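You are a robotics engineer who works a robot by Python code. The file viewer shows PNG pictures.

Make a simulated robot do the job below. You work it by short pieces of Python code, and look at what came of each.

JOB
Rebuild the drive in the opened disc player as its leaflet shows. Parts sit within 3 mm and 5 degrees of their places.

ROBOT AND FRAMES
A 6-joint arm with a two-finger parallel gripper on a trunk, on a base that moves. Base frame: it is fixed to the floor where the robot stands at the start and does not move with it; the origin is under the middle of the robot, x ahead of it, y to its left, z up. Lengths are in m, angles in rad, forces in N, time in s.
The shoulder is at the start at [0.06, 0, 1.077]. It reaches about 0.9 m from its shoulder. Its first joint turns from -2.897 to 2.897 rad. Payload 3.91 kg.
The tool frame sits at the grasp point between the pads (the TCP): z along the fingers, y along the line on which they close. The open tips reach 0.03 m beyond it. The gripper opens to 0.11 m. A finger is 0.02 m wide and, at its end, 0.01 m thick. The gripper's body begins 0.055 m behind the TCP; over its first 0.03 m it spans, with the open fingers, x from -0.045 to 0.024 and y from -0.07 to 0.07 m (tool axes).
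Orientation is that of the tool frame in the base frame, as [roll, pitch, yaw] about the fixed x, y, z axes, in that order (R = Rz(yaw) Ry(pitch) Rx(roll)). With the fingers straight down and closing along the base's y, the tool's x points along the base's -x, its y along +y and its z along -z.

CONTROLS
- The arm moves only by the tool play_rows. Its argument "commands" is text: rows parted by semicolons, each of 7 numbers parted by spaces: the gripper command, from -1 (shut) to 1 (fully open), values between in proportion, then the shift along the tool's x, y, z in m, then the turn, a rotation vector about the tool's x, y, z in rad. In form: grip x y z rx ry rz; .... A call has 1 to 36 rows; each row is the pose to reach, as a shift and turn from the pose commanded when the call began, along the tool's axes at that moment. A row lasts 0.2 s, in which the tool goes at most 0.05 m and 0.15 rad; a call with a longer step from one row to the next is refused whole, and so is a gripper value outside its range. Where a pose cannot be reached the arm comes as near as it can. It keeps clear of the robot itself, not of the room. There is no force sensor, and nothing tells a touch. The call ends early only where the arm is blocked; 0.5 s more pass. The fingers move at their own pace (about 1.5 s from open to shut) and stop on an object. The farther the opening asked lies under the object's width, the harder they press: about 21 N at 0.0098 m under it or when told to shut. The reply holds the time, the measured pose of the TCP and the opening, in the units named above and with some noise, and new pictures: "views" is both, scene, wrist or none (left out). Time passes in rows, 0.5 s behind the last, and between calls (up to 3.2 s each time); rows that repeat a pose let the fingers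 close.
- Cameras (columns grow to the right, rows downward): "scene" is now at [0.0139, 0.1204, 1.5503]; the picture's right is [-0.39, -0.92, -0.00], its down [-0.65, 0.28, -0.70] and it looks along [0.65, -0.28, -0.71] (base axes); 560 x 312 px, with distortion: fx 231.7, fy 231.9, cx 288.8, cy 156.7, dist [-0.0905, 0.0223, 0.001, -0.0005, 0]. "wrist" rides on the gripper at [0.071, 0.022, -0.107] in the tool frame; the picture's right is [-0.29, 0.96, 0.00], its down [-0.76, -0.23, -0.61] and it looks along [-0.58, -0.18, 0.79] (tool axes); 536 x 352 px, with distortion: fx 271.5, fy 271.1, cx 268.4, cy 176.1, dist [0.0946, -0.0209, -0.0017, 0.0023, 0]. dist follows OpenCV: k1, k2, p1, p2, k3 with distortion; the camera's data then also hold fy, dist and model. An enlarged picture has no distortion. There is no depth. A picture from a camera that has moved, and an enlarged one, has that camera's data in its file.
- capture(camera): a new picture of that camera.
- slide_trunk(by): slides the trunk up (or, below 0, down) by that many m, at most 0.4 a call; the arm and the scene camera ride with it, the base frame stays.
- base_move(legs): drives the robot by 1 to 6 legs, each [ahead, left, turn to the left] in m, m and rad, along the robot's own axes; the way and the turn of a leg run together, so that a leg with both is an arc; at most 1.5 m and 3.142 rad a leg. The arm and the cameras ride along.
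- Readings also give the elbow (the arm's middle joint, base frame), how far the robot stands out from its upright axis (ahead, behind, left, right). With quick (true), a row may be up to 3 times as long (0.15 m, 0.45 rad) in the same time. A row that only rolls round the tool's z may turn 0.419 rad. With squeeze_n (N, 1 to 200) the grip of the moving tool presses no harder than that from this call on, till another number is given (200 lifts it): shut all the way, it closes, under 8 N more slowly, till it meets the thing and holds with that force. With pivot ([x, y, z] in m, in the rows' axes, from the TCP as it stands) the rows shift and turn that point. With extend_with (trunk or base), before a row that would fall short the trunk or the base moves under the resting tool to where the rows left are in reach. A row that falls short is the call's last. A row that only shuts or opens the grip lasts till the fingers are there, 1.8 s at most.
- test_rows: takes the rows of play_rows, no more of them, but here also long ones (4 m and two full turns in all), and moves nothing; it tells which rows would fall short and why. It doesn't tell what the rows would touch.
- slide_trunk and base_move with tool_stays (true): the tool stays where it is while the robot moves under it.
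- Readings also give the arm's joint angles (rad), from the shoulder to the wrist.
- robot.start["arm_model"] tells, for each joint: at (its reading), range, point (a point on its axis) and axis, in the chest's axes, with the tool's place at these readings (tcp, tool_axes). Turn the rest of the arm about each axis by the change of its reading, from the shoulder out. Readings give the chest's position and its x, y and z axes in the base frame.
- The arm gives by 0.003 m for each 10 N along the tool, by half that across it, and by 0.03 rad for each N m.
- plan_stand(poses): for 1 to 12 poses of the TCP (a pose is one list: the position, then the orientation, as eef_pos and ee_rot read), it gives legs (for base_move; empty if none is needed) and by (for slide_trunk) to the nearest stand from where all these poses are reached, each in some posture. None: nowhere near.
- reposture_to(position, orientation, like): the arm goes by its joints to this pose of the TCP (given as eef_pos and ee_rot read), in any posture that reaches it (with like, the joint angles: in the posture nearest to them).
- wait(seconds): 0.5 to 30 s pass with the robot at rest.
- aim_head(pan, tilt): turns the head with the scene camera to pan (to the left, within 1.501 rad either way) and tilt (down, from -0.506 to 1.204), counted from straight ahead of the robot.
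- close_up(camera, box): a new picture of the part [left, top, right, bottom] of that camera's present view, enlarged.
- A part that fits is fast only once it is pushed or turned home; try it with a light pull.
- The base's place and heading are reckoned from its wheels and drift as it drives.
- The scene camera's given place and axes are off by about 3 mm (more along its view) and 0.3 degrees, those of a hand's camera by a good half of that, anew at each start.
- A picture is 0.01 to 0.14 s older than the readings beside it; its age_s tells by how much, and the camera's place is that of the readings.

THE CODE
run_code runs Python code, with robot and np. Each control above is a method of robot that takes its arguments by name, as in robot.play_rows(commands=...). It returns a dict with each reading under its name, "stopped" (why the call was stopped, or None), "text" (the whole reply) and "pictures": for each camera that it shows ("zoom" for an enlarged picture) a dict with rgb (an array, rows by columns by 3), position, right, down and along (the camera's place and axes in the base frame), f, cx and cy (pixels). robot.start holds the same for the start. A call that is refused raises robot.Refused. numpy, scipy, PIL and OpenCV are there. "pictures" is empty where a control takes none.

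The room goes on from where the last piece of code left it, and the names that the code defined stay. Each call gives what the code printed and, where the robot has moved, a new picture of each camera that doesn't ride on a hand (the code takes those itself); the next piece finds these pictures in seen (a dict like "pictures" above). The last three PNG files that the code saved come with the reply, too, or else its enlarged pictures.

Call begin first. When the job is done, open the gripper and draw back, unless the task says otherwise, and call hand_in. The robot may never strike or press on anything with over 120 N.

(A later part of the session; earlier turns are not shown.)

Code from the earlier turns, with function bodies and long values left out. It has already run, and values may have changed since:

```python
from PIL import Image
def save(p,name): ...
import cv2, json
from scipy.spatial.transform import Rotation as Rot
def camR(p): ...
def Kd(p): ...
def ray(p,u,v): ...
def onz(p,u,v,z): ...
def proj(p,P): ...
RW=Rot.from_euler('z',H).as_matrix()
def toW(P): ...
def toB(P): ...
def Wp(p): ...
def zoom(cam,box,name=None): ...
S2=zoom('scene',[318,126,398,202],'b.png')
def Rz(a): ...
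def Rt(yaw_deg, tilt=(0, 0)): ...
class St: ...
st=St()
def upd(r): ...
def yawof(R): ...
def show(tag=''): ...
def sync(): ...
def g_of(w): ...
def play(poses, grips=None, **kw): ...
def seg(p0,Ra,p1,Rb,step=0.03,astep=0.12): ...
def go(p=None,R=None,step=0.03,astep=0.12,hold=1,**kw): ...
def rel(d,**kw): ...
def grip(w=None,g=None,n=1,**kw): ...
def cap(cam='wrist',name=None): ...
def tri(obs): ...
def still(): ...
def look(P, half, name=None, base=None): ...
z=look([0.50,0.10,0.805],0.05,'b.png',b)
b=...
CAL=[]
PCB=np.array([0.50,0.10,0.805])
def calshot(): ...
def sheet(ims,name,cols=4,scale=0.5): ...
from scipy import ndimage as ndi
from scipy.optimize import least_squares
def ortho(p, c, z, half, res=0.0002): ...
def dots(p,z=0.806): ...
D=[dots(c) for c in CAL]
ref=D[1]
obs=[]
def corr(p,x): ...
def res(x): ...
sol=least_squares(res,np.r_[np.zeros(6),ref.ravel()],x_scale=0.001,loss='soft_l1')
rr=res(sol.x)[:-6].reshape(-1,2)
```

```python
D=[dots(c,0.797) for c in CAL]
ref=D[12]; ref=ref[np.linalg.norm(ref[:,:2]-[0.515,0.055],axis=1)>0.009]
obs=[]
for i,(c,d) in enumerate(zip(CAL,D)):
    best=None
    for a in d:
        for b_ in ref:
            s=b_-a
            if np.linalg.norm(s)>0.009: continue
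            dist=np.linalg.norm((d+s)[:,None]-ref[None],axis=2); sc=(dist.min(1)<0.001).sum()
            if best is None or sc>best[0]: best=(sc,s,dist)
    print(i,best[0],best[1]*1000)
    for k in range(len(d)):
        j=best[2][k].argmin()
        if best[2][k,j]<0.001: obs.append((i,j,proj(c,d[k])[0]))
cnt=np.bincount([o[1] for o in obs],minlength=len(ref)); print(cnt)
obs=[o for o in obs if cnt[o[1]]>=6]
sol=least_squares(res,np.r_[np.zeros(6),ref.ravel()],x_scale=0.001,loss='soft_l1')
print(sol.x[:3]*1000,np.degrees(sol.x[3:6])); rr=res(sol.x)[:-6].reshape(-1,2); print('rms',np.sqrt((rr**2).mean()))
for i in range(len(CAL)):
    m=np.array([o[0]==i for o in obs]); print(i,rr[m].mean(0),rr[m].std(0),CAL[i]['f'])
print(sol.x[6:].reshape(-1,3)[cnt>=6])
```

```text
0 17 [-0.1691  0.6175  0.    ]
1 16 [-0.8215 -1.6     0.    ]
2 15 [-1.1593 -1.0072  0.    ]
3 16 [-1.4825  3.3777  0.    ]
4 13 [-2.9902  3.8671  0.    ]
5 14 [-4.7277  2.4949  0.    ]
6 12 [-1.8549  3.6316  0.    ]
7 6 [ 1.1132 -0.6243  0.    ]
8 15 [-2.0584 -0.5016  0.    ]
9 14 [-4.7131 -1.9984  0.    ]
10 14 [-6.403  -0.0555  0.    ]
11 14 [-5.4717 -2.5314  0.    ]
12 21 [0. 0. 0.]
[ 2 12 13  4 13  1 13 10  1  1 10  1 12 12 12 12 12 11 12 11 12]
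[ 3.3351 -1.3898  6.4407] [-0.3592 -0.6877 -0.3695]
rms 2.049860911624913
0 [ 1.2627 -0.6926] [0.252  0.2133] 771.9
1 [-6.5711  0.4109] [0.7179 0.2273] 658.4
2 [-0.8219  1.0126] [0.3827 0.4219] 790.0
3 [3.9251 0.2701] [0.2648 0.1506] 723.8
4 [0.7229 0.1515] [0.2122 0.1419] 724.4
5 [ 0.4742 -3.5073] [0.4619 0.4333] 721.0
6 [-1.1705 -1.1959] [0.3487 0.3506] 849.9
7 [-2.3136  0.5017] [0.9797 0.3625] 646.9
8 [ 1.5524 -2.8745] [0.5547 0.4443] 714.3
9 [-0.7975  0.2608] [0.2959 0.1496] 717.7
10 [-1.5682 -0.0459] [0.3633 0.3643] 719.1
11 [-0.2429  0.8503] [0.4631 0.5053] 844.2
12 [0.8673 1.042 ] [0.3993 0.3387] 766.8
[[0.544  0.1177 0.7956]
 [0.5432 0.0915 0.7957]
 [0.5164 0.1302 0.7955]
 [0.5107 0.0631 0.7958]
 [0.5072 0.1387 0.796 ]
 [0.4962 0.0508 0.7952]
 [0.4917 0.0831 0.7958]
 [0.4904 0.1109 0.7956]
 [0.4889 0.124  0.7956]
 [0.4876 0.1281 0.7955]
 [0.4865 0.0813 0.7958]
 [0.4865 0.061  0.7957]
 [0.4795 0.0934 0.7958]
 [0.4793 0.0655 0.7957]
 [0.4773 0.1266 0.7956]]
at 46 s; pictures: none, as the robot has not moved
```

```python
AM=robot.start['arm_model']
def fk(q,raw):
    R=np.eye(3); t=np.zeros(3)
    for i in range(7):
        a=np.array(AM['axis'][i]); 
        if np.linalg.norm(a)<0.5: continue
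        a=a/np.linalg.norm(a); Ri=Rot.from_rotvec(a*(q[i]-AM['at'][i])).as_matrix(); pt=np.array(AM['point'][i])
        t=t+R@(pt-Ri@pt); R=R@Ri
    p=R@np.array(AM['tcp'])+t; Rr=R@np.array(AM['tool_axes']).T
    C=np.array(raw['chest axes']).T; cpz=np.array(raw['chest position'])
    return toW(C@p+cpz), RW.T@C@Rr
CR=np.array([[-0.29,0.957,0.0],[-0.7603,-0.2304,-0.6074],[-0.5813,-0.1765,0.7943]]).T
U,_,Vt=np.linalg.svd(CR); CR=U@Vt; CT=np.array([0.071,0.022,-0.107])
def withpose(c,p,R):
    q=dict(c); q['position']=p+R@CT; q['right'],q['down'],q['along']=(R@CR).T; return q
for c in CAL:
    pf,Rf=fk(c['q'],c['raw']); Rc=camR(c)@CR.T; pc=c['position']-Rc@CT
    f=lambda R: np.degrees(Rot.from_matrix(R@c['cR'].T).as_rotvec()).round(2)
    print('eef',((c['tp']-c['cp'])*1000).round(1),f(c['tR']),'| cam',((pc-c['cp'])*1000).round(1),f(Rc),'| fk',((pf-c['cp'])*1000).round(1),f(Rf), toW(c['raw']['chest position']))
def fitsrc(src,verbose=True):
    base=[src(c) for c in CAL]
    def res(x):
        P=x[6:].reshape(-1,3); cs=[corr(c,x) for c in base]
        return np.concatenate([proj(cs[i],P[j])[0]-uv for i,j,uv in obs]+[x[:3]/0.002*0.3,x[3:6]/0.003*0.3])
    sol=least_squares(res,np.r_[np.zeros(6),ref.ravel()],x_scale=0.001)
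    rr=res(sol.x)[:-6].reshape(-1,2)
    print(sol.x[:3]*1000,np.degrees(sol.x[3:6]),'rms',np.sqrt((rr**2).mean()), sol.x[6:].reshape(-1,3)[cnt>=6].mean(0))
    if verbose: print(np.array([rr[np.array([o[0]==i for o in obs])].mean(0) for i in range(len(CAL))]).round(1).T)
    return sol
fitsrc(lambda c:c); fitsrc(lambda c:withpose(c,c['tp'],c['tR'])); fitsrc(lambda c:withpose(c,c['cp'],c['cR'])); fitsrc(lambda c:withpose(c,*fk(c['q'],c['raw'])))
```

```text
eef [-1.7 -0.2 -0.3] [-0.03 -0.06  0.02] | cam [-1.6 -2.7 -0.2] [-0.07 -0.03 -0.04] | fk [ 0.1 -0.1 -0.4] [-0.06  0.05  0.08] [-0.0001  0.0009  1.078 ]
eef [ 0.4 -1.3 -0.8] [-0.03 -0.06  0.02] | cam [-1.2 -1.1 -0.4] [0.04 0.02 0.03] | fk [ 0.8 -0.8 -0.6] [-0.06  0.05 -0.03] [0.     0.0008 1.078 ]
eef [-0.8 -1.6 -0.8] [-0.03 -0.06  0.02] | cam [-0.1 -0.8  0.4] [0.08 0.01 0.01] | fk [-0.  -0.  -0.5] [-0.08  0.15  0.08] [-0.0002  0.0007  1.078 ]
eef [ 0.7 -1.7 -0.6] [-0.1  -0.11  0.24] | cam [ 0.6 -3.9  0.6] [-0.14 -0.09  0.11] | fk [ 1.4 -0.8  0.1] [-0.05 -0.01  0.06] [0.     0.0008 1.078 ]
eef [ 0.6 -1.9 -0.7] [ 0.23  0.26 -0.07] | cam [ 0.9 -2.7  0.2] [ 0.18  0.17 -0.15] | fk [ 1.4 -0.9  0.6] [ 0.12  0.2  -0.15] [0.     0.0008 1.078 ]
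eef [ 0.7 -1.  -0.9] [-0.1   0.19 -0.03] | cam [ 0.3 -0.8 -0.2] [-0.15  0.16 -0.12] | fk [ 0.2 -0.4 -0.8] [-0.21  0.31  0.09] [0.     0.0008 1.078 ]
eef [-0.5 -0.1  0.4] [-0.17  0.32  0.1 ] | cam [-0.  -1.5 -0.9] [-0.11  0.27  0.11] | fk [ 1.2  0.3 -0. ] [-0.23  0.36  0.1 ] [-0.0001  0.0008  1.078 ]
eef [ 1.2 -0.2  0.9] [ 0.03  0.12 -0.02] | cam [-0.4 -1.5 -0.5] [0.03 0.02 0.  ] | fk [1.3 0.4 0.6] [0.02 0.06 0.03] [-0.0002  0.0007  1.078 ]
eef [ 0.3 -0.4 -0.4] [0.02 0.15 0.05] | cam [-0.8 -2.7 -0.6] [-0.06 -0.04  0.05] | fk [ 1.4 -0.4 -0.3] [ 0.01  0.12 -0.03] [0.     0.0008 1.078 ]
eef [ 0.  -0.8  0. ] [-0.06  0.09 -0.27] | cam [-0.4 -1.3  0.4] [-0.18  0.07 -0.21] | fk [ 0.8 -0.2  0.1] [-0.16  0.08 -0.14] [0.     0.0008 1.078 ]
eef [ 0.  -0.8 -0.2] [-0.27  0.06 -0.08] | cam [ 0.3 -1.4  0.3] [-0.25  0.16 -0.06] | fk [ 1.1 -0.6 -0.3] [-0.31  0.17 -0.12] [0.     0.0008 1.078 ]
eef [-0.1 -0.4 -1.8] [-0.17  0.09  0.01] | cam [-0.1 -1.2 -0.8] [-0.09 -0.    0.01] | fk [ 0.6 -0.2 -0.9] [-0.19  0.19  0.08] [-0.0001  0.0008  1.078 ]
eef [ 0.8 -0.7 -1. ] [-0.09  0.11 -0.21] | cam [-0.  -2.7 -1.3] [-0.11  0.2   0.05] | fk [ 1.7 -0.6 -0.1] [-0.09  0.16 -0.15] [-0.0001  0.0009  1.078 ]
[ 1.3138 -2.3097  5.1805] [-0.5812 -0.093  -0.6625] rms 1.9500533555531425 [0.499  0.0978 0.7948]
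[[ 1.5 -5.  -2.   4.5  1.2  0.8 -1.5 -0.6  2.1 -0.5 -1.5 -0.8  1.2]
 [-0.5  1.1  1.7  0.8  0.7 -2.9 -1.   0.5 -2.7  0.4  0.1  0.6  1.2]]
[ 2.4679 -1.4577 -6.9321] [-1.0215 -0.3714 -0.8801] rms 1.092245169782269 [0.4991 0.0988 0.7902]
[[-1.4 -0.  -0.3  1.9  0.5  0.6 -1.6  0.4 -0.1 -0.  -1.   2.4 -1.1]
 [ 1.6 -1.2 -0.7 -0.2  1.7  0.5 -0.8 -0.2  0.  -0.2 -0.9  0.6 -0.3]]
[-0.8706 -2.2598  0.7083] [-0.5036  0.1653 -0.2555] rms 1.0439815272300466 [0.4993 0.0998 0.7894]
[[-1.  -0.3  0.2 -1.8  0.1  0.4  0.8  1.7  1.5  0.2  0.4 -0.1 -0.7]
 [-2.5 -0.4 -0.8  1.7  1.  -0.6  0.6 -0.6 -0.9  0.4  0.3  0.3  1.5]]
[-0.8654 -1.4092 -2.9537] [-0.6528 -0.1449  0.4369] rms 0.9344678708367372 [0.4998 0.0992 0.7902]
[[-1.3  0.6 -0.2  1.   2.  -1.8 -0.5 -2.2  0.1  0.7 -1.   1.5 -0.2]
 [-0.   0.1  0.8 -0.6  0.  -0.5  0.6  0.9 -0.8  0.6  0.3  0.1 -0.9]]
at 46 s; pictures: none, as the robot has not moved
```

```python
def srcs(c):
    pf,Rf=fk(c['q'],c['raw']); Rc=camR(c.get('orig',c))@CR.T; pc=c.get('orig',c)['position']-Rc@CT
    return dict(eef=(c['tp'],c['tR']),cam=(pc,Rc),fk=(pf,Rf),cmd=(c['cp'],c['cR']))
OFF={}
for k in('eef','cam','fk'):
    OFF[k]=np.mean([srcs(c)[k][0]-c['cp'] for c in CAL],0); print(k,OFF[k]*1000)
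OFF['cmd']=np.zeros(3)
def fused(c,wp=dict(cmd=0.45,eef=0.2,fk=0.25,cam=0.1),wr=dict(cmd=0.0,eef=0.35,fk=0.35,cam=0.3)):
    s=srcs(c); p=sum(wp[k]*(s[k][0]-OFF[k]) for k in wp)/sum(wp.values())
    rv=sum(wr[k]*Rot.from_matrix(s[k][1]@c['cR'].T).as_rotvec() for k in wr)/sum(wr.values())
    return p,Rot.from_rotvec(rv).as_matrix()@c['cR']
for wp in (dict(cmd=0.45,eef=0.2,fk=0.25,cam=0.1),dict(cmd=1),dict(eef=1,fk=1,cam=0.5),dict(fk=1),dict(cmd=1,fk=1)):
    print(wp); fitsrc(lambda c:withpose(c,*fused(c,wp)))
```

```text
eef [ 0.1236 -0.8602 -0.4769]
cam [-0.2017 -1.8771 -0.2426]
fk [ 0.915  -0.3535 -0.2019]
{'cmd': 0.45, 'eef': 0.2, 'fk': 0.25, 'cam': 0.1}
[ 0.0603 -2.4674 -1.091 ] [-0.7609 -0.0564 -0.3064] rms 0.6153632139707945 [0.499  0.0996 0.7907]
[[-0.9 -0.7 -0.3  0.8  0.6 -0.1 -0.7  0.   0.8  0.3 -0.6  0.9 -0.1]
 [-1.2 -0.4  0.1  0.3  0.2 -0.4  0.6  0.1 -0.5  0.6  0.  -0.   0.8]]
{'cmd': 1}
[-0.7748 -3.5445  0.6289] [-0.7515  0.1415 -0.3832] rms 1.0602301052361098 [0.499  0.0996 0.7894]
[[-1.  -0.6 -0.1 -0.7 -0.3  0.4 -0.1  1.3  1.3  0.3 -0.1  0.4 -0. ]
 [-3.3 -0.6 -0.5  0.8 -0.4 -0.1  1.8 -0.3  0.   1.   0.3 -0.6  2. ]]
{'eef': 1, 'fk': 1, 'cam': 0.5}
[ 0.8985 -1.6129 -2.6923] [-0.7883 -0.2281 -0.3018] rms 0.8212993202758178 [0.499  0.0996 0.7917]
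[[-0.8 -0.8 -0.5  2.1  1.3 -0.3 -1.2 -0.9  0.3  0.2 -1.   1.3 -0.3]
 [ 0.5 -0.2  0.5 -0.1  0.8 -0.6 -0.4  0.3 -0.9  0.2 -0.3  0.5 -0.2]]
{'fk': 1}
[-0.4112 -1.6618 -2.0811] [-0.6465 -0.1984  0.3158] rms 0.8493206916927999 [0.499  0.0996 0.7906]
[[-1.2  0.4 -0.3  1.4  1.4 -1.6 -0.4 -2.   0.2  0.9 -1.   1.2  0.1]
 [-0.1  0.   0.7 -0.3  0.  -0.5  0.1  0.8 -1.   0.6  0.3  0.4 -0.6]]
{'cmd': 1, 'fk': 1}
[-0.6013 -2.595  -0.6506] [-0.6967 -0.0269 -0.0319] rms 0.6641015472033435 [0.499  0.0996 0.7901]
[[-1.1 -0.1 -0.1  0.4  0.5 -0.6 -0.3 -0.4  0.7  0.6 -0.6  0.8  0. ]
 [-1.7 -0.3  0.1  0.2 -0.2 -0.3  0.9  0.2 -0.5  0.8  0.3 -0.1  0.7]]
at 46 s; pictures: none, as the robot has not moved
```

```python
PCB=np.array([0.505,0.10,0.792])
def calshot():
    still(); b=cap(); z=look(PCB,0.05,None,b); z['cp']=st.cp.copy(); z['cR']=st.cR.copy(); z['q']=st.q; z['raw']=st.r; CAL.append(z)
    print(proj(b,PCB)[0].round(), end=' ')
def pose_for(P,R,u,v,d):
    r=np.array([(u-268.4)/271.5,(v-176.1)/271.1,1.]); r/=np.linalg.norm(r)
    return np.array(P)-R@CR@r*d-R@CT
plan=[(Rt(0),268,50,0.21),(Rt(0),268,160,0.27),(Rt(0),268,50,0.38),(Rt(0),100,60,0.36),(Rt(0),440,50,0.33),(Rt(0),268,160,0.42),
(Rt(0,(0,25)),268,150,0.25),(Rt(0,(0,25)),268,60,0.25),(Rt(0,(0,-25)),268,60,0.30),(Rt(0,(25,0)),268,100,0.27),(Rt(0,(-25,0)),268,100,0.27),
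(Rt(60,(0,20)),268,130,0.25),(Rt(90),268,50,0.21),(Rt(90),268,160,0.30),(Rt(90,(20,0)),268,80,0.28),(Rt(0),268,100,0.25),(Rt(-90),268,50,0.21),(Rt(-90),268,160,0.30),(Rt(-90,(0,25)),268,140,0.25),(Rt(0),268,100,0.25)]
PP=[(pose_for(PCB,R,u,v,d),R) for R,u,v,d in plan]
for p,R in PP: print(p,p+R@CT)
```

```text
[0.5327 0.0914 0.8901] [0.4617 0.1134 0.9971]
[0.4316 0.1222 0.9088] [0.3606 0.1442 1.0158]
[0.4977 0.1023 1.056 ] [0.4267 0.1243 1.163 ]
[0.5542 0.271  0.9881] [0.4832 0.293  1.0951]
[ 0.4693 -0.0611  0.9646] [ 0.3983 -0.0391  1.0716]
[0.3514 0.1468 1.0332] [0.2804 0.1688 1.1402]
[0.4993 0.1167 0.9108] [0.4802 0.1387 1.0377]
[0.5734 0.0962 0.9094] [0.5542 0.1182 1.0364]
[0.4279 0.0998 0.9588] [0.3183 0.1218 1.0258]
[0.4805 0.1675 0.9192] [0.4095 0.2326 1.0069]
[0.4805 0.0459 0.9255] [0.4095 0.0206 1.0317]
[0.4951 0.1071 0.9131] [0.461 0.092 1.038]
[0.5136 0.1277 0.8901] [0.4916 0.0567 0.9971]
[0.4779 0.0106 0.9337] [ 0.4559 -0.0604  1.0407]
[0.4473 0.0888 0.9407] [0.39   0.0178 1.0337]
[0.4876 0.1052 0.9172] [0.4166 0.1272 1.0242]
[0.4964 0.0723 0.8901] [0.5184 0.1433 0.9971]
[0.5321 0.1894 0.9337] [0.5541 0.2604 1.0407]
[0.5194 0.0969 0.9118] [0.5414 0.1161 1.0388]
[0.4876 0.1052 0.9172] [0.4166 0.1272 1.0242]
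at 46 s; pictures: none, as the robot has not moved
```

```python
plan[3]=(Rt(0),170,60,0.34)
plan=[(R,u,v,max(d,0.222)) for R,u,v,d in plan]
for R,u,v,d in plan:
    go(pose_for(PCB,R,u,v,d),R,astep=0.14); calshot()
sheet([c['rgb'] for c in CAL[13:]],'a.png',5,0.45)
PCB0=PCB.copy()
CALX=np.array([0.0603e-3,-2.4674e-3,-1.091e-3,*np.radians([-0.76,-0.056,-0.306])])
def fix(c,x=None):
    q=corr(withpose(c,*fused(c)),CALX if x is None else x); q['orig']=c.get('orig',c); return q
def buildobs(ref=None):
    global obs
    FC=[fix(c) for c in CAL]; D=[dots(c,0.7907) for c in FC]
    obs=[]
    for i,(c,d) in enumerate(zip(FC,D)):
        best=None
        for a in d:
            for b_ in ref:
                s=b_-a
                if np.linalg.norm(s)>0.007: continue
                dist=np.linalg.norm((d+s)[:,None]-ref[None],axis=2); sc=(dist.min(1)<0.001).sum()
                if best is None or sc>best[0]: best=(sc,s,dist)
        if best is None or best[0]<5: print(i,'none'); continue
        print(i,best[0],(best[1][:2]*1000).round(1),end=' | ')
        for k in range(len(d)):
            j=best[2][k].argmin()
            if best[2][k,j]<0.001: obs.append((i,j,proj(c,d[k])[0]))
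CAL_all=CAL; CAL=CAL_all[:13]; s0=fitsrc(lambda c:withpose(c,*fused(c)),False); CAL=CAL_all
ref=s0.x[6:].reshape(-1,3)[cnt>=6]; cnt=np.full(len(ref),10)
buildobs(ref)
s1=fitsrc(lambda c:withpose(c,*fused(c)))
```

```text
[274.  46.] [270. 161.] [271.  47.] [171.  56.] [452.  43.] [270. 160.] [271. 150.] [271.  57.] [270.  58.] [271. 100.] [271.  99.] [270. 132.] [270.  50.] [269. 160.] [269.  81.] [271. 100.] [270.  44.] [269. 158.] [270. 137.] [272. 100.] [ 0.0603 -2.4674 -1.091 ] [-0.7609 -0.0564 -0.3064] rms 0.6153632139707945 [0.499  0.0996 0.7907]
0 15 [-0.6 -0.2] | 1 15 [-0.3 -0.1] | 2 15 [-0.2 -0.2] | 3 15 [-0.3  0.3] | 4 13 [-0.2  0. ] | 5 14 [ 0.1 -0. ] | 6 12 [0.2 0.1] | 7 6 [-0.2  0.2] | 8 15 [0.1 0.4] | 9 14 [ 0.  -0.3] | 10 14 [-0.1  0.1] | 11 14 [ 0.3 -0.1] | 12 15 [ 0.1 -0. ] | 13 13 [ 0.4 -0.2] | 14 15 [-0.9  0.2] | 15 15 [-1.  1.] | 16 15 [-0.7  0.4] | 17 14 [0.4 0. ] | 18 12 [-3.2  0.9] | 19 15 [ 0.2 -0.3] | 20 15 [0.5 0.5] | 21 12 [-0.7  0.8] | 22 15 [0.3 0.3] | 23 15 [0.6 1. ] | 24 14 [0.  0.6] | 25 11 [0.6 1. ] | 26 14 [-0.3 -0.1] | 27 12 [0.7 0.6] | 28 15 [0.4 0.2] | 29 12 [ 0.  -0.4] | 30 15 [0.1 0.7] | 31 14 [-0.  -0.1] | 32 15 [0.8 0.2] | [0.001  0.3327 0.2196] [-0.1212 -0.0775 -0.2046] rms 1.0735902236459731 [0.4989 0.0994 0.7906]
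[[-1.7 -1.4 -0.7  0.4  0.6  0.4 -0.8 -0.8  0.2  0.3 -0.1  0.8 -0.9 -1.6 -0.5  1.  -1.2 -1.   0.  -0.8  1.6  0.9  0.6  2.8  1.3 -0.6  0.7 -1.5  0.2 -0.2  0.3
   0.1  0.3]
 [-1.6 -2.1 -0.6 -1.3 -1.3 -1.8  0.6 -1.2 -1.   0.3 -0.4  1.4  0.4 -0.4 -1.1  0.3  0.3  0.8 -2.   0.7 -0.4 -0.9  0.6  1.6  0.8  0.9  1.4  2.3  0.6 -0.3 -0.7
   0.6  1.7]]
at 97 s; pictures: scene, a.png
```

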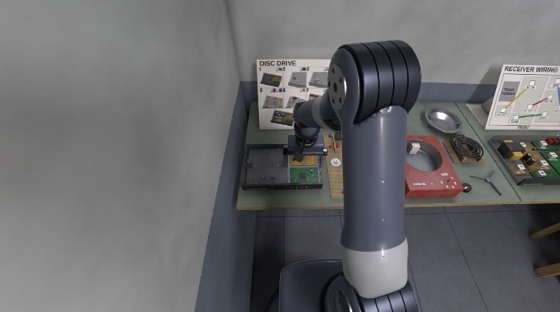

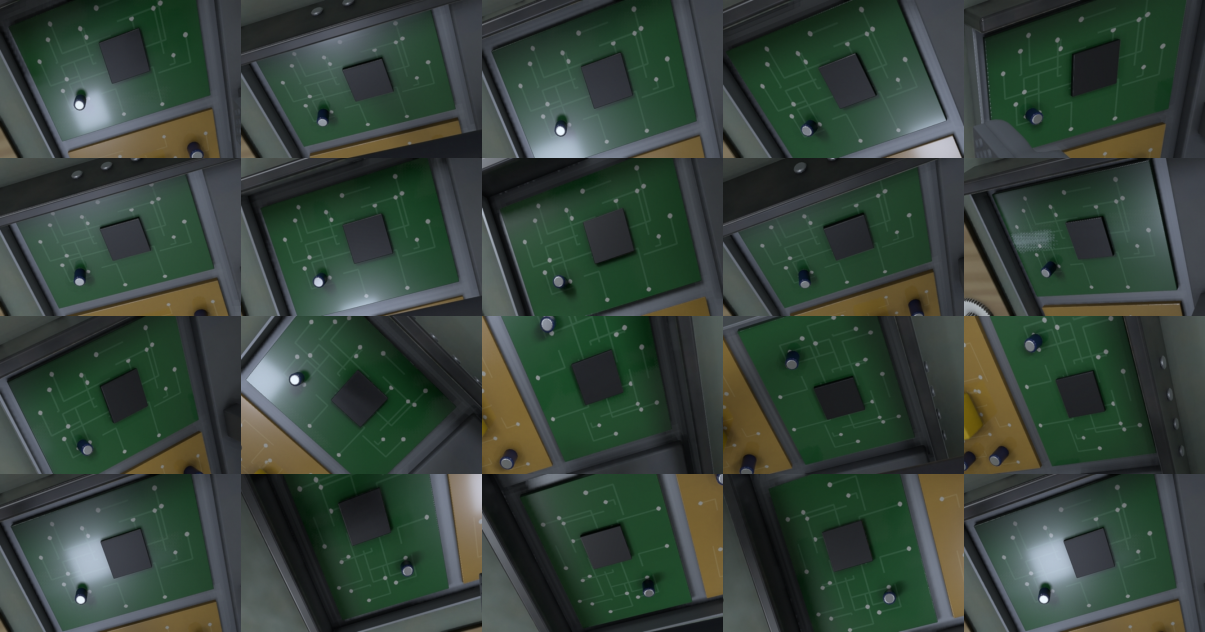

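```python
CALX=s1.x[:6].copy()
def tag(p):
    p['tp']=st.p.copy(); p['tR']=st.R.copy(); p['cp']=st.cp.copy(); p['cR']=st.cR.copy(); p['q']=st.q; p['raw']=st.r; return p
def base(name=None):
    b=fix(tag(cap('wrist'))); 
    if name: save(b,name)
    return b
def shot(P,half,name=None,b=None):
    b=b or base()
    return fix(tag(look(P,half,name,b)))
def now():
    b=base(); return fused(b)
V={}
go([0.53,0.22,0.92],Rt(0)); still()
b=base('a.png'); V['b0']=b
V['g0']=shot([0.485,0.245,0.80],0.04,'b.png',b); V['m0']=shot([0.565,0.235,0.81],0.06,'c.png',b)
```

```text
at 99 s; pictures: scene, a.png, b.png, c.png
```

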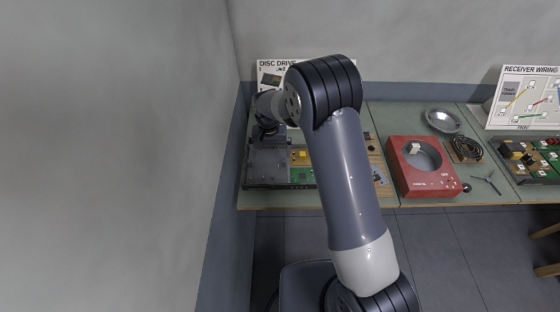

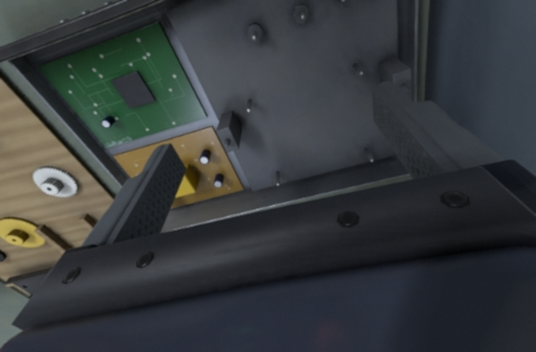

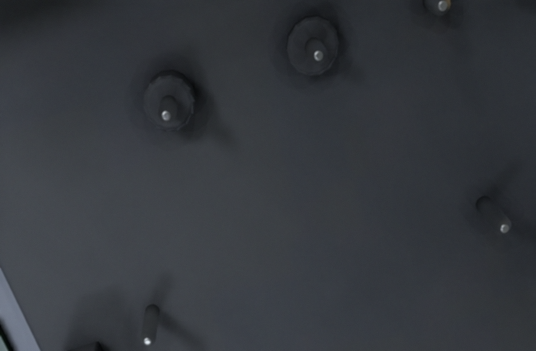

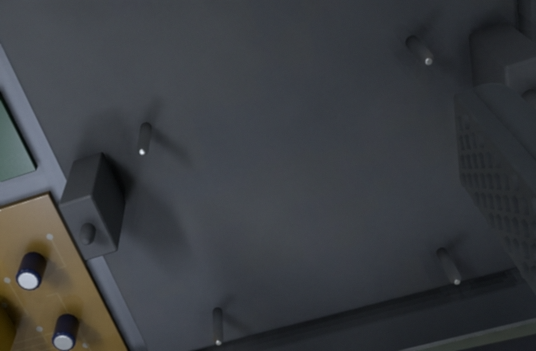

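```python
go([0.48,0.24,0.91],Rt(0)); still(); b=base(); V['b1']=b
V['g1']=shot([0.475,0.255,0.80],0.04,'a.png',b)
go([0.53,0.255,0.92],Rt(90),astep=0.14); still(); b=base('b.png'); V['b2']=b
V['m2']=shot([0.54,0.26,0.81],0.075,'c.png',b)
```

```text
at 104 s; pictures: scene, a.png, b.png, c.png
```

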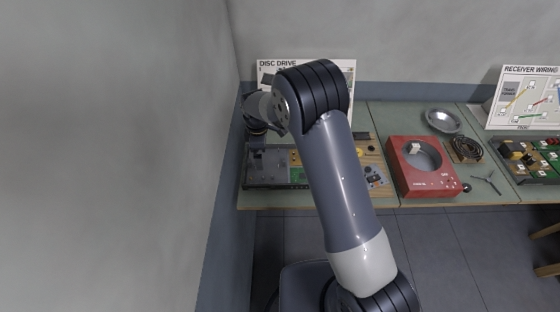

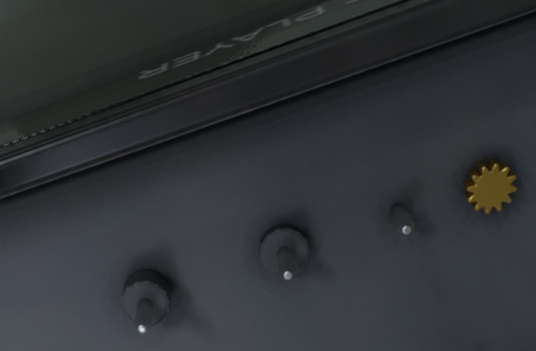

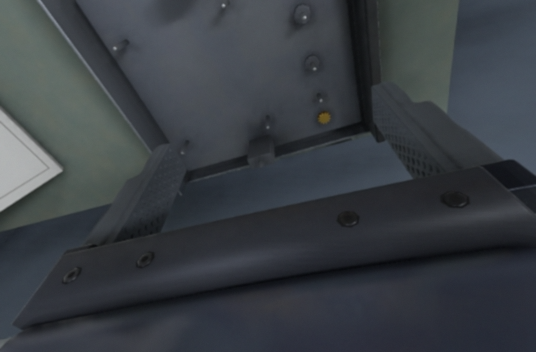

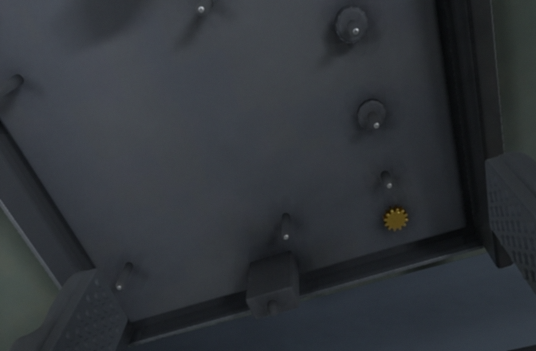

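```python
PT={}
ob={'g1':[('g0',443,5),('g1',406,230),('m2',389,184)],
'g2':[('g0',318,56),('g1',287,275),('m2',376,125)],
'g3':[('g0',165,116),('g1',141,328),('m2',355,31)],
'dFL':[('g0',504,228),('m0',428,61),('m2',286,236)],
'dFR':[('g0',147,341),('m0',142,152),('m2',201,9)],
'dBL':[('m0',457,281),('m2',119,287)],
'dBR':[('m0',218,342),('b2',115,50)],
'pin':[('g1',491,188),('m2',396,219)]}
for k,o in ob.items():
    X,e=tri([(V[a],u,v) for a,u,v in o]); PT[k]=X; print(k,X,e)
def enh(im,lo=0.5,hi=99.8):
    a,b=np.percentile(im,[lo,hi]); return (np.clip((im.astype(float)-a)/(b-a),0,1)**0.8*255).astype(np.uint8)
PT['pL']=onz(V['m2'],275,308,0.845); PT['pR']=onz(V['m0'],88,238,0.845); print(PT['pL'],PT['pR'])
def visible(b,P,m=6):
    u,v=proj(b,P)[0]
    return m<u<536-m and m<v<245-(u-60)*0.19
SH={k:[] for k in PT}
def survey(keys,name=None):
    b=base(); ims=[]
    for k in keys:
        if visible(b,PT[k]):
            s=shot(PT[k]-[0,0,0.006],0.016,None,b); SH.setdefault(k,[]).append(s); im=enh(s['rgb']).copy()
            cv2.putText(im,k+' %d'%(len(SH[k])-1),(5,25),0,0.9,(255,255,0),2); ims.append(im)
    if name: sheet(ims,name,3,0.75)
survey(list(PT),'a.png')
```

```text
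g1 [0.4927 0.281  0.8095] [0.4083 0.5561 0.3889]
g2 [0.4935 0.2535 0.8144] [0.3081 0.282  0.0966]
g3 [0.4944 0.2189 0.8186] [0.3538 0.1728 0.1885]
dFL [0.5403 0.2874 0.8167] [0.077  0.1004 0.1774]
dFR [0.5428 0.1975 0.8172] [0.143  0.0182 0.1555]
dBL [0.6229 0.2902 0.8159] [0.2214 0.2214]
dBR [0.6242 0.2003 0.8183] [0.594 0.594]
pin [0.4922 0.3017 0.8017] [0.2356 0.2356]
[0.5502 0.304  0.845 ] [0.553  0.1787 0.845 ]
at 104 s; pictures: a.png
```

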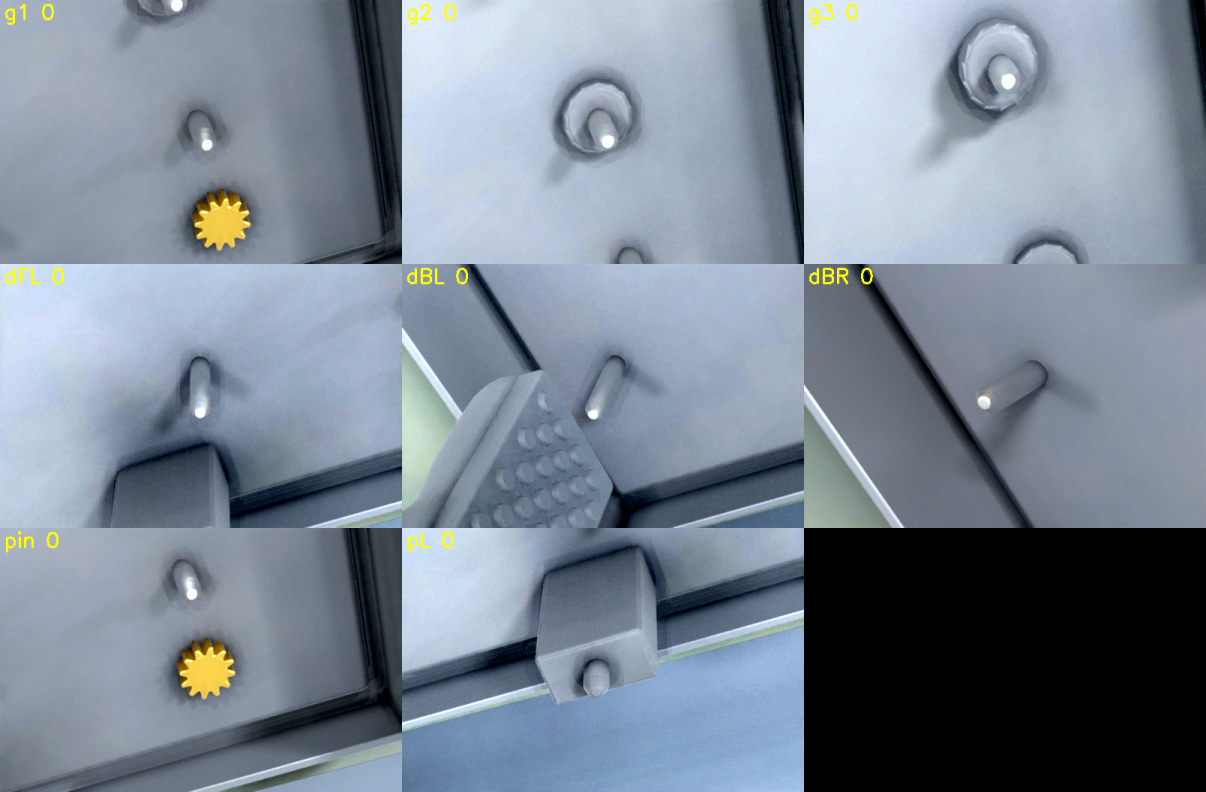

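```python
SV=[]
def survey(keys,name=None):
    b=base(); ims=[]; vid=len(SV); SV.append(b)
    for k in keys:
        if visible(b,PT[k]):
            s=shot(PT[k]-[0,0,0.006],0.016,None,b); s['vid']=vid; SH.setdefault(k,[]).append(s)
for k in SH:
    for s in SH[k]: s['vid']=0
SV.append(None)
keys=list(PT)
for p,R in [([0.56,0.21,0.915],Rt(90)),([0.50,0.20,0.91],Rt(90)),([0.53,0.23,0.92],Rt(150)),([0.60,0.22,0.92],Rt(150)),([0.56,0.22,0.92],Rt(60)),([0.57,0.23,0.91],Rt(10)),([0.49,0.22,0.91],Rt(10)),([0.50,0.19,0.91],Rt(-50)),([0.56,0.19,0.91],Rt(-50))]:
    go(p,R,astep=0.14); still(); survey(keys)
print({k:len(v) for k,v in SH.items()})
def tipdet(s,P,rad=22):
    g=s['rgb'].astype(float).mean(2); u,v=proj(s,P)[0]
    sc=s['f']/((P-s['position'])@s['along'])*0.001 # px per mm
    d=ndi.gaussian_filter(g,0.6*sc)-ndi.gaussian_filter(g,1.6*sc)
    yy,xx=np.mgrid[:g.shape[0],:g.shape[1]]; m=np.hypot(xx-u,yy-v)<2.0*sc
    i=np.argmax(np.where(m,d,-99)); v0,u0=np.unravel_index(i,g.shape)
    rr=np.hypot(xx-u0,yy-v0); pk=g[rr<0.6*sc].mean(); bg=np.percentile(g[(rr>1.5*sc)&(rr<2.2*sc)],70)
    w=np.clip((g-bg)/(pk-bg+1e-6)-0.3,0,0.3)*(rr<1.8*sc)
    return np.array([(w*xx).sum()/w.sum(),(w*yy).sum()/w.sum()]),pk-bg
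ims=[]; TO={}
for k in ['g1','g2','g3','dFL','dFR','dBL','dBR']:
    row=[]; TO[k]=[]
    for s in SH[k]:
        uv,c=tipdet(s,PT[k]); 
        if c>8 and np.all(np.isfinite(uv)): TO[k].append((s,*uv))
        else: uv=proj(s,PT[k])[0]
        im=cv2.getRectSubPix(s['rgb'],(100,100),tuple(map(float,uv))); im=enh(im).copy(); cv2.circle(im,(50,50),1,(255,0,0) if c>8 else (0,0,255),-1); row.append(im)
    row+= [np.zeros((100,100,3),np.uint8)]*(10-len(row)); ims.append(np.hstack(row))
    X,e=tri(TO[k]); print(k,X,e.round(2))
Image.fromarray(np.vstack(ims)).save('a.png')
```

```text
{'g1': 7, 'g2': 7, 'g3': 8, 'dFL': 8, 'dFR': 9, 'dBL': 8, 'dBR': 8, 'pin': 7, 'pL': 6, 'pR': 9}
g1 [0.4926 0.2812 0.809 ] [0.13 0.29 0.22 0.37 0.1  0.41 0.38]
g2 [0.4934 0.2537 0.8135] [0.09 0.32 0.19 0.37 0.19 0.32 0.36]
g3 [0.4943 0.219  0.818 ] [0.14 0.31 0.13 0.34 0.05 0.36 0.41 0.32]
dFL [0.5405 0.2877 0.817 ] [0.09 0.22 0.12 0.43 0.18 0.37 0.35 0.2 ]
dFR [0.5429 0.1975 0.8168] [0.46 0.09 0.48 0.09 0.43 0.25 0.55 0.41 0.09]
dBL [0.6226 0.2899 0.8169] [0.14 0.12 0.13 0.45 0.18 0.43 0.31 0.18]
dBR [0.6251 0.1997 0.8169] [0.17 0.25 0.09 0.31 0.39 0.37 0.2 ]
at 122 s; pictures: scene, a.png
```

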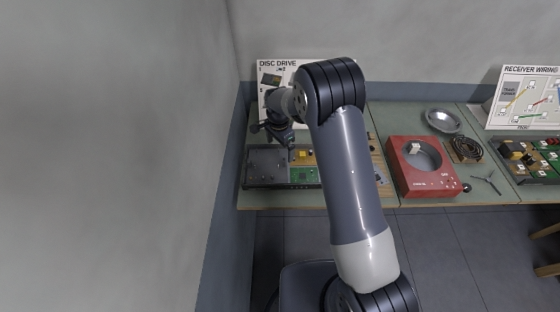

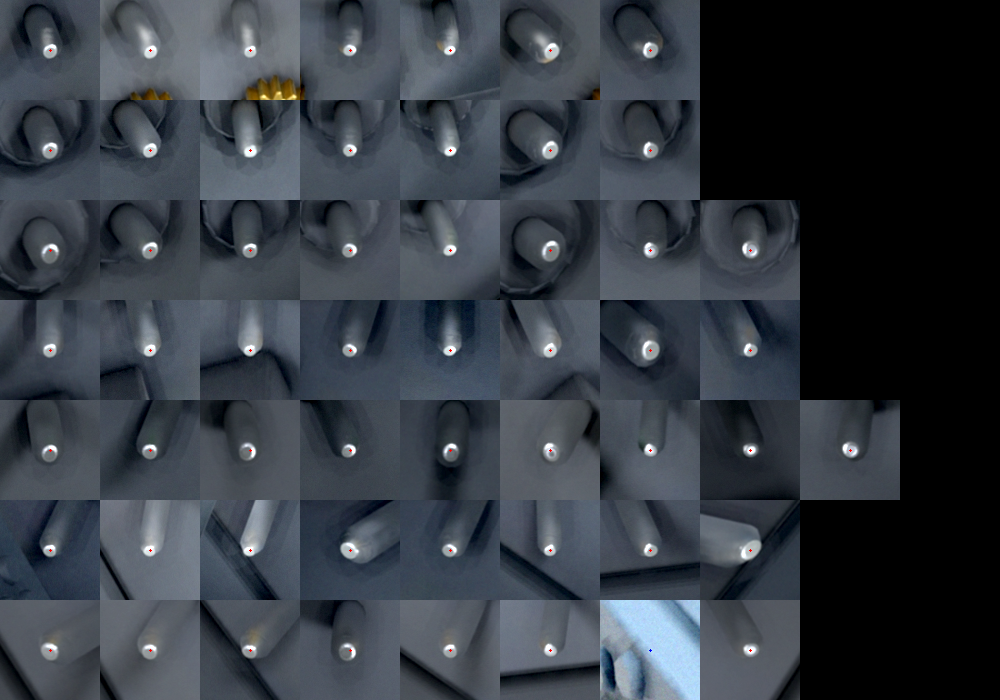

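```python
for k in TO: PT[k]=tri(TO[k])[0]
def lab(im,t):
    im=im.copy(); cv2.putText(im,t,(5,25),0,0.8,(255,255,0),2); return im
def osheet(shots,c,z,half,name,res=0.0001,cols=4,marks=(),e=True,grid=0.005):
    ims=[]
    for i,s in enumerate(shots):
        im,f=ortho(s,c,z,half,res)
        if e:
            m=im.sum(2)>0
            if m.any():
                a,b=np.percentile(im[m],[0.5,99.7]); im=(np.clip((im.astype(float)-a)/(b-a+1e-6),0,1)**0.8*255).astype(np.uint8)
        im=np.ascontiguousarray(im); hx,hy=(half,half) if np.isscalar(half) else half
        px=lambda P:(int(round(((c[1]+hy-P[1])/res-0.5)*16)),int(round(((c[0]+hx-P[0])/res-0.5)*16)))
        cv2.circle(im,px(c),24,(255,0,0),-1,cv2.LINE_AA,4)
        for P,r_ in marks: cv2.circle(im,px(P),int(r_/res*16),(0,255,0),1,cv2.LINE_AA,4)
        cv2.putText(im,str(i),(3,18),0,0.6,(255,255,0),2); ims.append(im)
    cols=min(cols,len(ims))
    while len(ims)%cols: ims.append(np.zeros_like(ims[0]))
    Image.fromarray(np.vstack([np.hstack(ims[i:i+cols]) for i in range(0,len(ims),cols)])).save(name)
osheet(SH['pR'],PT['pR'],0.835,0.018,'a.png',res=0.00012,cols=5)
osheet(SH['pL'],PT['pL'],0.835,0.018,'b.png',res=0.00012,cols=3)
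```

```text
at 122 s; pictures: a.png, b.png
```

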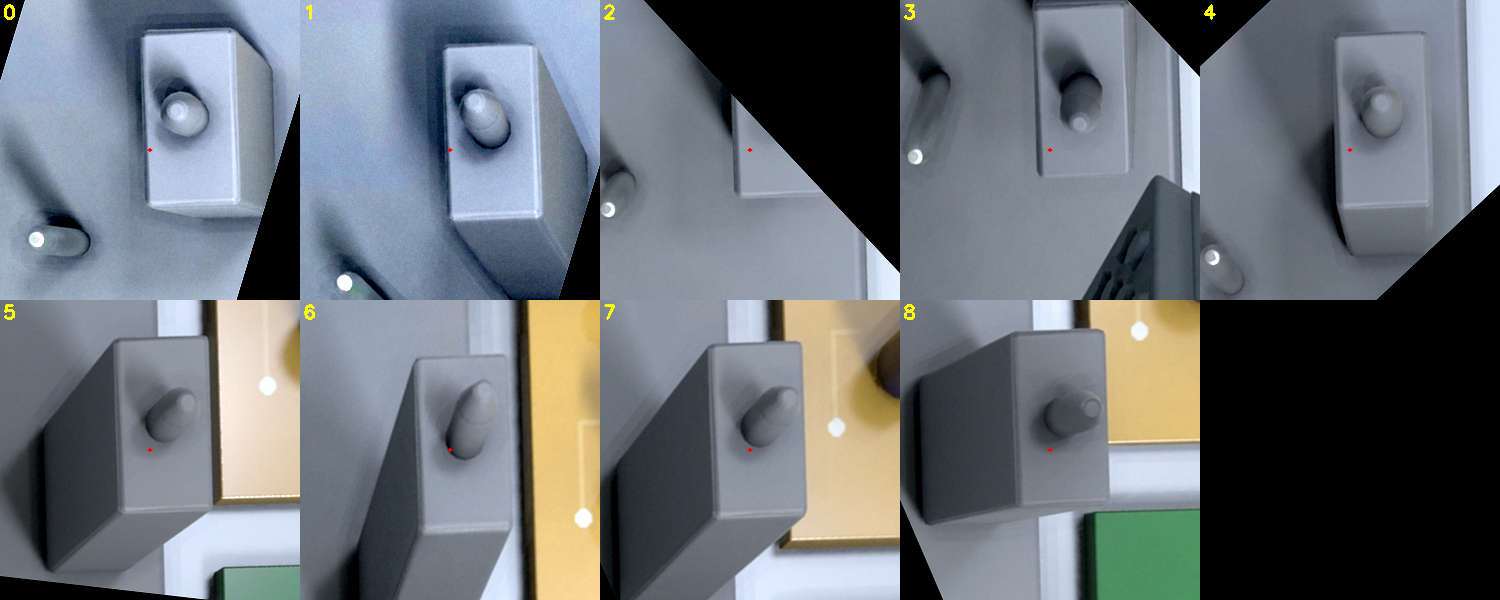

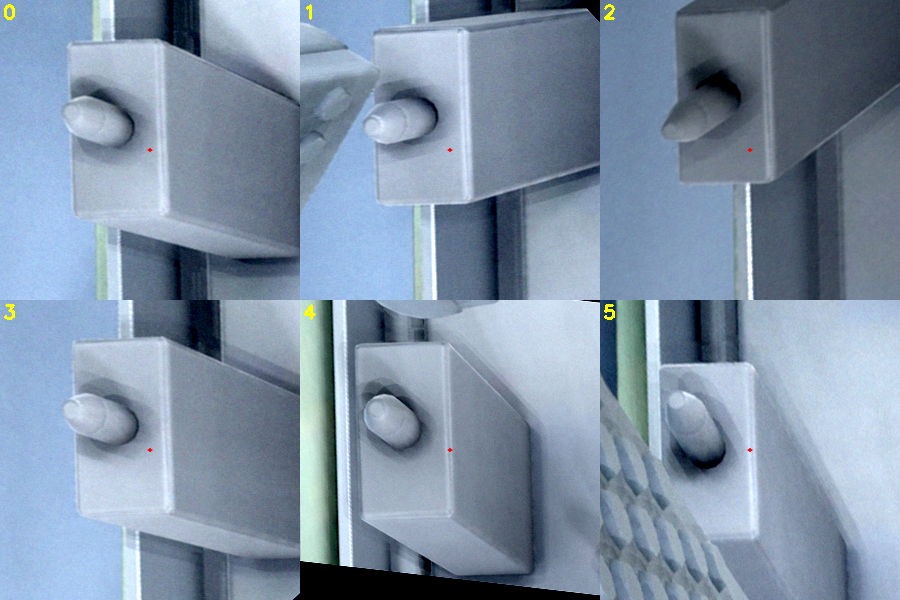

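```python
def otri(shots,c,z,half,res,cols,pts):
    hx,hy=(half,half) if np.isscalar(half) else half
    nx=int(round(2*hx/res)); ny=int(round(2*hy/res)); o=[]
    for x,y in pts:
        i=int(y//nx)*cols+int(x//ny); P=[c[0]+hx-(y%nx+0.5)*res,c[1]+hy-(x%ny+0.5)*res,z]
        o.append((shots[i],*proj(shots[i],P)[0]))
    return tri(o)
aR=(SH['pR'],PT['pR'].copy(),0.835,0.018,0.00012,5); aL=(SH['pL'],PT['pL'].copy(),0.835,0.018,0.00012,3)
print('tipR',*otri(*aR,[(177,110),(476,100),(1080,123),(1379,101),(186,400),(483,389),(788,397),(1091,408)]))
print('cornerR FL',*otri(*aR,[(147,205),(449,220),(1039,176),(1337,207),(119,513),(420,531),(714,517),(1017,506)]))
print('cornerR BR',*otri(*aR,[(234,30),(534,44),(1126,3),(1427,32),(207,337),(505,354),(802,342),(1105,330)]))
print('footR FL',*otri(*aR,[(1348,254),(48,572),(925,525)]))
print('tipL',*otri(*aL,[(71,109),(374,126),(670,132),(73,407),(375,406),(679,401)]))
print('cornerL FR',*otri(*aL,[(166,216),(470,202),(774,181),(170,513),(452,515),(757,537)]))
print('cornerL BL',*otri(*aL,[(68,42),(373,32),(676,15),(73,340),(356,345),(660,364)]))
```

```text
tipR [0.5578 0.1751 0.8378] [0.4348 0.3085 0.3104 0.2486 0.2866 0.4708 0.2982 0.2412]
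cornerR FL [0.5469 0.1804 0.8294] [0.3825 0.309  0.0927 0.3676 0.1104 0.402  0.3132 0.3017]
cornerR BR [0.5685 0.1697 0.8297] [0.4288 0.2485 0.153  0.4582 0.0919 0.7118 0.2329 0.219 ]
footR FL [0.5468 0.1806 0.7977] [0.3934 0.2604 0.3554]
tipL [0.554  0.311  0.8382] [0.2573 0.6279 0.0959 0.5284 0.5915 0.3775]
cornerL FR [0.5433 0.3052 0.8297] [0.1822 0.4839 0.323  0.264  0.4546 0.059 ]
cornerL BL [0.5643 0.3168 0.8303] [0.177  0.4582 0.304  0.4503 0.3553 0.2079]
at 122 s; pictures: none, as the robot has not moved
```

```python
PT['pR']=np.array([0.5578,0.1751,0.838]); PT['pL']=np.array([0.5541,0.3110,0.838])
go([0.50,-0.10,0.95],Rt(0),astep=0.14); still(); b=base('a.png'); V['t0']=b
V['t0z']=shot([0.50,-0.12,0.79],0.085,'b.png',b)
go([0.66,-0.12,0.95],Rt(0)); still(); b=base(); V['t1']=b
V['t1z']=shot([0.665,-0.115,0.79],0.085,'c.png',b)
```

```text
at 128 s; pictures: scene, a.png, b.png, c.png
```

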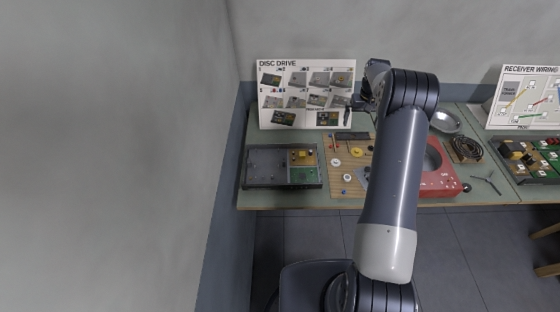

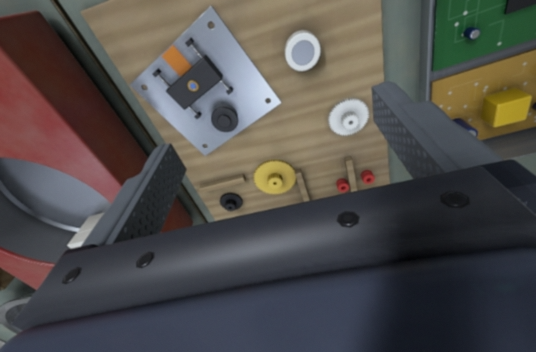

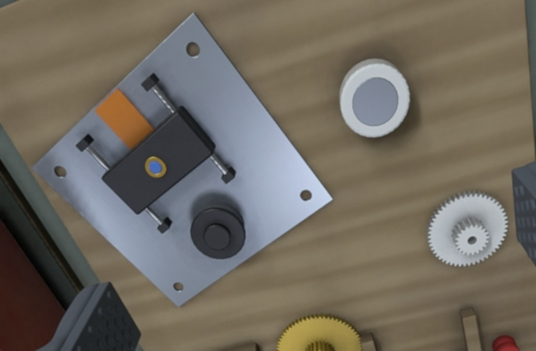

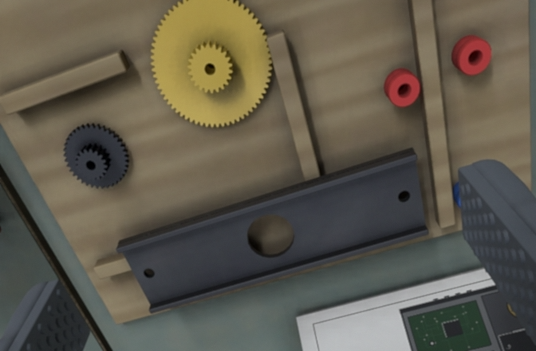

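```python
rough={'black':[(V['t0'],232,204),(V['t1z'],91,165)],'yellow':[(V['t0'],275,182),(V['t1z'],209,69)],'red1':[(V['t0'],343,186),(V['t1z'],403,90)],'red2':[(V['t0'],368,177),(V['t1z'],474,56)]}
for k,o in rough.items():
    X,e=tri(o); PT[k]=X; print(k,X,e)
PT['white']=onz(V['t0z'],472,240,0.808); PT['clamp']=onz(V['t0z'],375,101,0.81); PT['blue1']=onz(S2,218,264,0.816)*[1,1,0]+[0.003,0,0.80]; PT['blue2']=onz(V['t1z'],470,195,0.80)
PT['hole']=onz(V['t1z'],271,235,0.80); PT['hL']=onz(V['t1z'],404,196,0.80); PT['hR']=onz(V['t1z'],149,273,0.80)
for k,(u,v) in dict(k1=(193,49),k2=(306,195),k3=(178,286),k4=(60,172)).items(): PT[k]=onz(V['t0z'],u,v,0.793)
PT['lens']=onz(V['t0z'],155,167,0.805); PT['spin']=onz(V['t0z'],217,236,0.81)
for k in PT: print(k,PT[k])
print('leaflet corner',onz(V['t1z'],298,316,0.785),onz(V['t1z'],485,268,0.785))
go([0.66,-0.06,0.92],Rt(0)); still(); b=base('a.png'); V['t2']=b
V['t2z']=shot([0.68,-0.07,0.79],0.06,'b.png',b)
```

```text
black [ 0.6542 -0.2     0.7926] [1.8366 1.8366]
yellow [ 0.6302 -0.1318  0.7979] [0.2451 0.2451]
red1 [ 0.6639 -0.053   0.7939] [0.1152 0.1152]
red2 [ 0.6594 -0.0221  0.7928] [0.5098 0.5098]
g1 [0.4926 0.2812 0.809 ]
g2 [0.4934 0.2537 0.8135]
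g3 [0.4943 0.219  0.818 ]
dFL [0.5405 0.2877 0.817 ]
dFR [0.5429 0.1975 0.8168]
dBL [0.6226 0.2899 0.8169]
dBR [0.6251 0.1997 0.8169]
pin [0.4922 0.3017 0.8017]
pL [0.5541 0.311  0.838 ]
pR [0.5578 0.1751 0.838 ]
black [ 0.6542 -0.2     0.7926]
yellow [ 0.6302 -0.1318  0.7979]
red1 [ 0.6639 -0.053   0.7939]
red2 [ 0.6594 -0.0221  0.7928]
white [ 0.5711 -0.0365  0.808 ]
clamp [ 0.4936 -0.0683  0.81  ]
blue1 [ 0.4352 -0.0455  0.8   ]
blue2 [ 0.7194 -0.0292  0.8   ]
hole [ 0.7117 -0.1277  0.8   ]
hL [ 0.7105 -0.06    0.8   ]
hR [ 0.7141 -0.1964  0.8   ]
k1 [ 0.4551 -0.1372  0.793 ]
k2 [ 0.5309 -0.1101  0.793 ]
k3 [ 0.5605 -0.1935  0.793 ]
k4 [ 0.4851 -0.2209  0.793 ]
lens [ 0.4933 -0.1712  0.805 ]
spin [ 0.5317 -0.1557  0.81  ]
leaflet corner [ 0.7746 -0.1285  0.785 ] [ 0.7733 -0.0198  0.785 ]
at 129 s; pictures: scene, a.png, b.png
```

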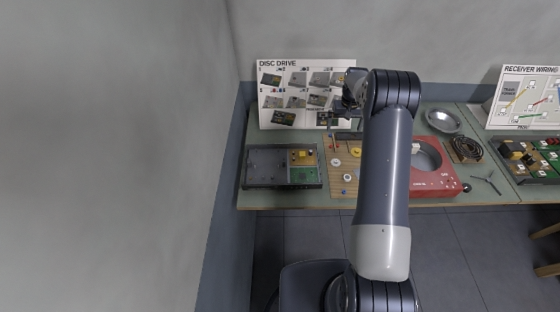

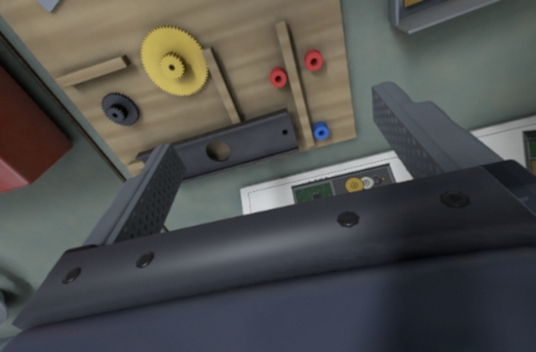

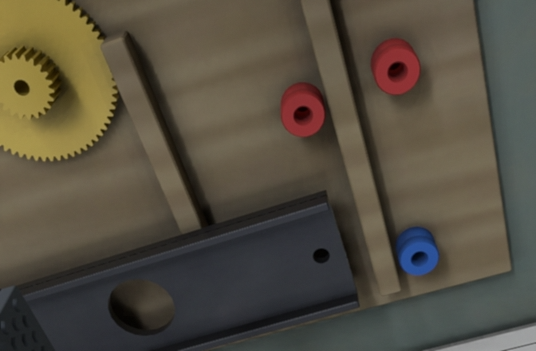

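```python
PT['blue2']=tri([(V['t2z'],419,258),(S2,162,38)])[0]; print(PT['blue2']); PT['blue2']=onz(V['t2z'],419,258,0.793); print(PT['blue2'])
PT['white']=onz(V['t0z'],472,240,0.798);PT['clamp']=onz(V['t0z'],375,101,0.80)
for k,(u,v) in dict(k1=(193,49),k2=(306,195),k3=(178,286),k4=(60,172)).items(): PT[k]=onz(V['t0z'],u,v,0.783)
PT['lens']=onz(V['t0z'],155,167,0.798); PT['spin']=onz(V['t0z'],217,236,0.80)
for k,uv in dict(hole=(271,235),hL=(404,196),hR=(149,273)).items(): PT[k]=onz(V['t1z'],*uv,0.787)
HALF=dict(black=0.022,yellow=0.034,white=0.026,clamp=0.025,lens=0.04,spin=0.025,hole=0.03,hL=0.025,hR=0.025)
def survey(keys):
    b=base(); vid=len(SV); SV.append(b)
    for k in keys:
        if visible(b,PT[k],12) and np.linalg.norm(PT[k]-b['position'])<0.30:
            s=shot(PT[k]-[0,0,0.004],HALF.get(k,0.016),None,b); s['vid']=vid; SH.setdefault(k,[]).append(s)
tk=['black','yellow','white','red1','red2','blue1','blue2','clamp','hole','hL','hR','k1','k2','k3','k4','lens','spin']
for p,R in [([0.69,-0.05,0.89],Rt(0)),([0.68,-0.04,0.89],Rt(90)),([0.68,-0.15,0.89],Rt(80)),([0.67,-0.17,0.89],Rt(0)),([0.68,-0.19,0.89],Rt(-90)),([0.68,-0.07,0.89],Rt(-90)),([0.58,-0.08,0.89],Rt(-90)),([0.59,-0.12,0.89],Rt(0))]:
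    go(p,R,astep=0.14); still(); survey(tk)
print({k:len(SH.get(k,[])) for k in tk})
```

```text
[ 0.7147 -0.028   0.8113]
[ 0.725  -0.0274  0.793 ]
{'black': 5, 'yellow': 7, 'white': 5, 'red1': 6, 'red2': 4, 'blue1': 1, 'blue2': 3, 'clamp': 2, 'hole': 5, 'hL': 5, 'hR': 4, 'k1': 1, 'k2': 4, 'k3': 3, 'k4': 0, 'lens': 2, 'spin': 3}
at 149 s; pictures: scene, 390_zoom.png, 391_zoom.png, 392_zoom.png
```

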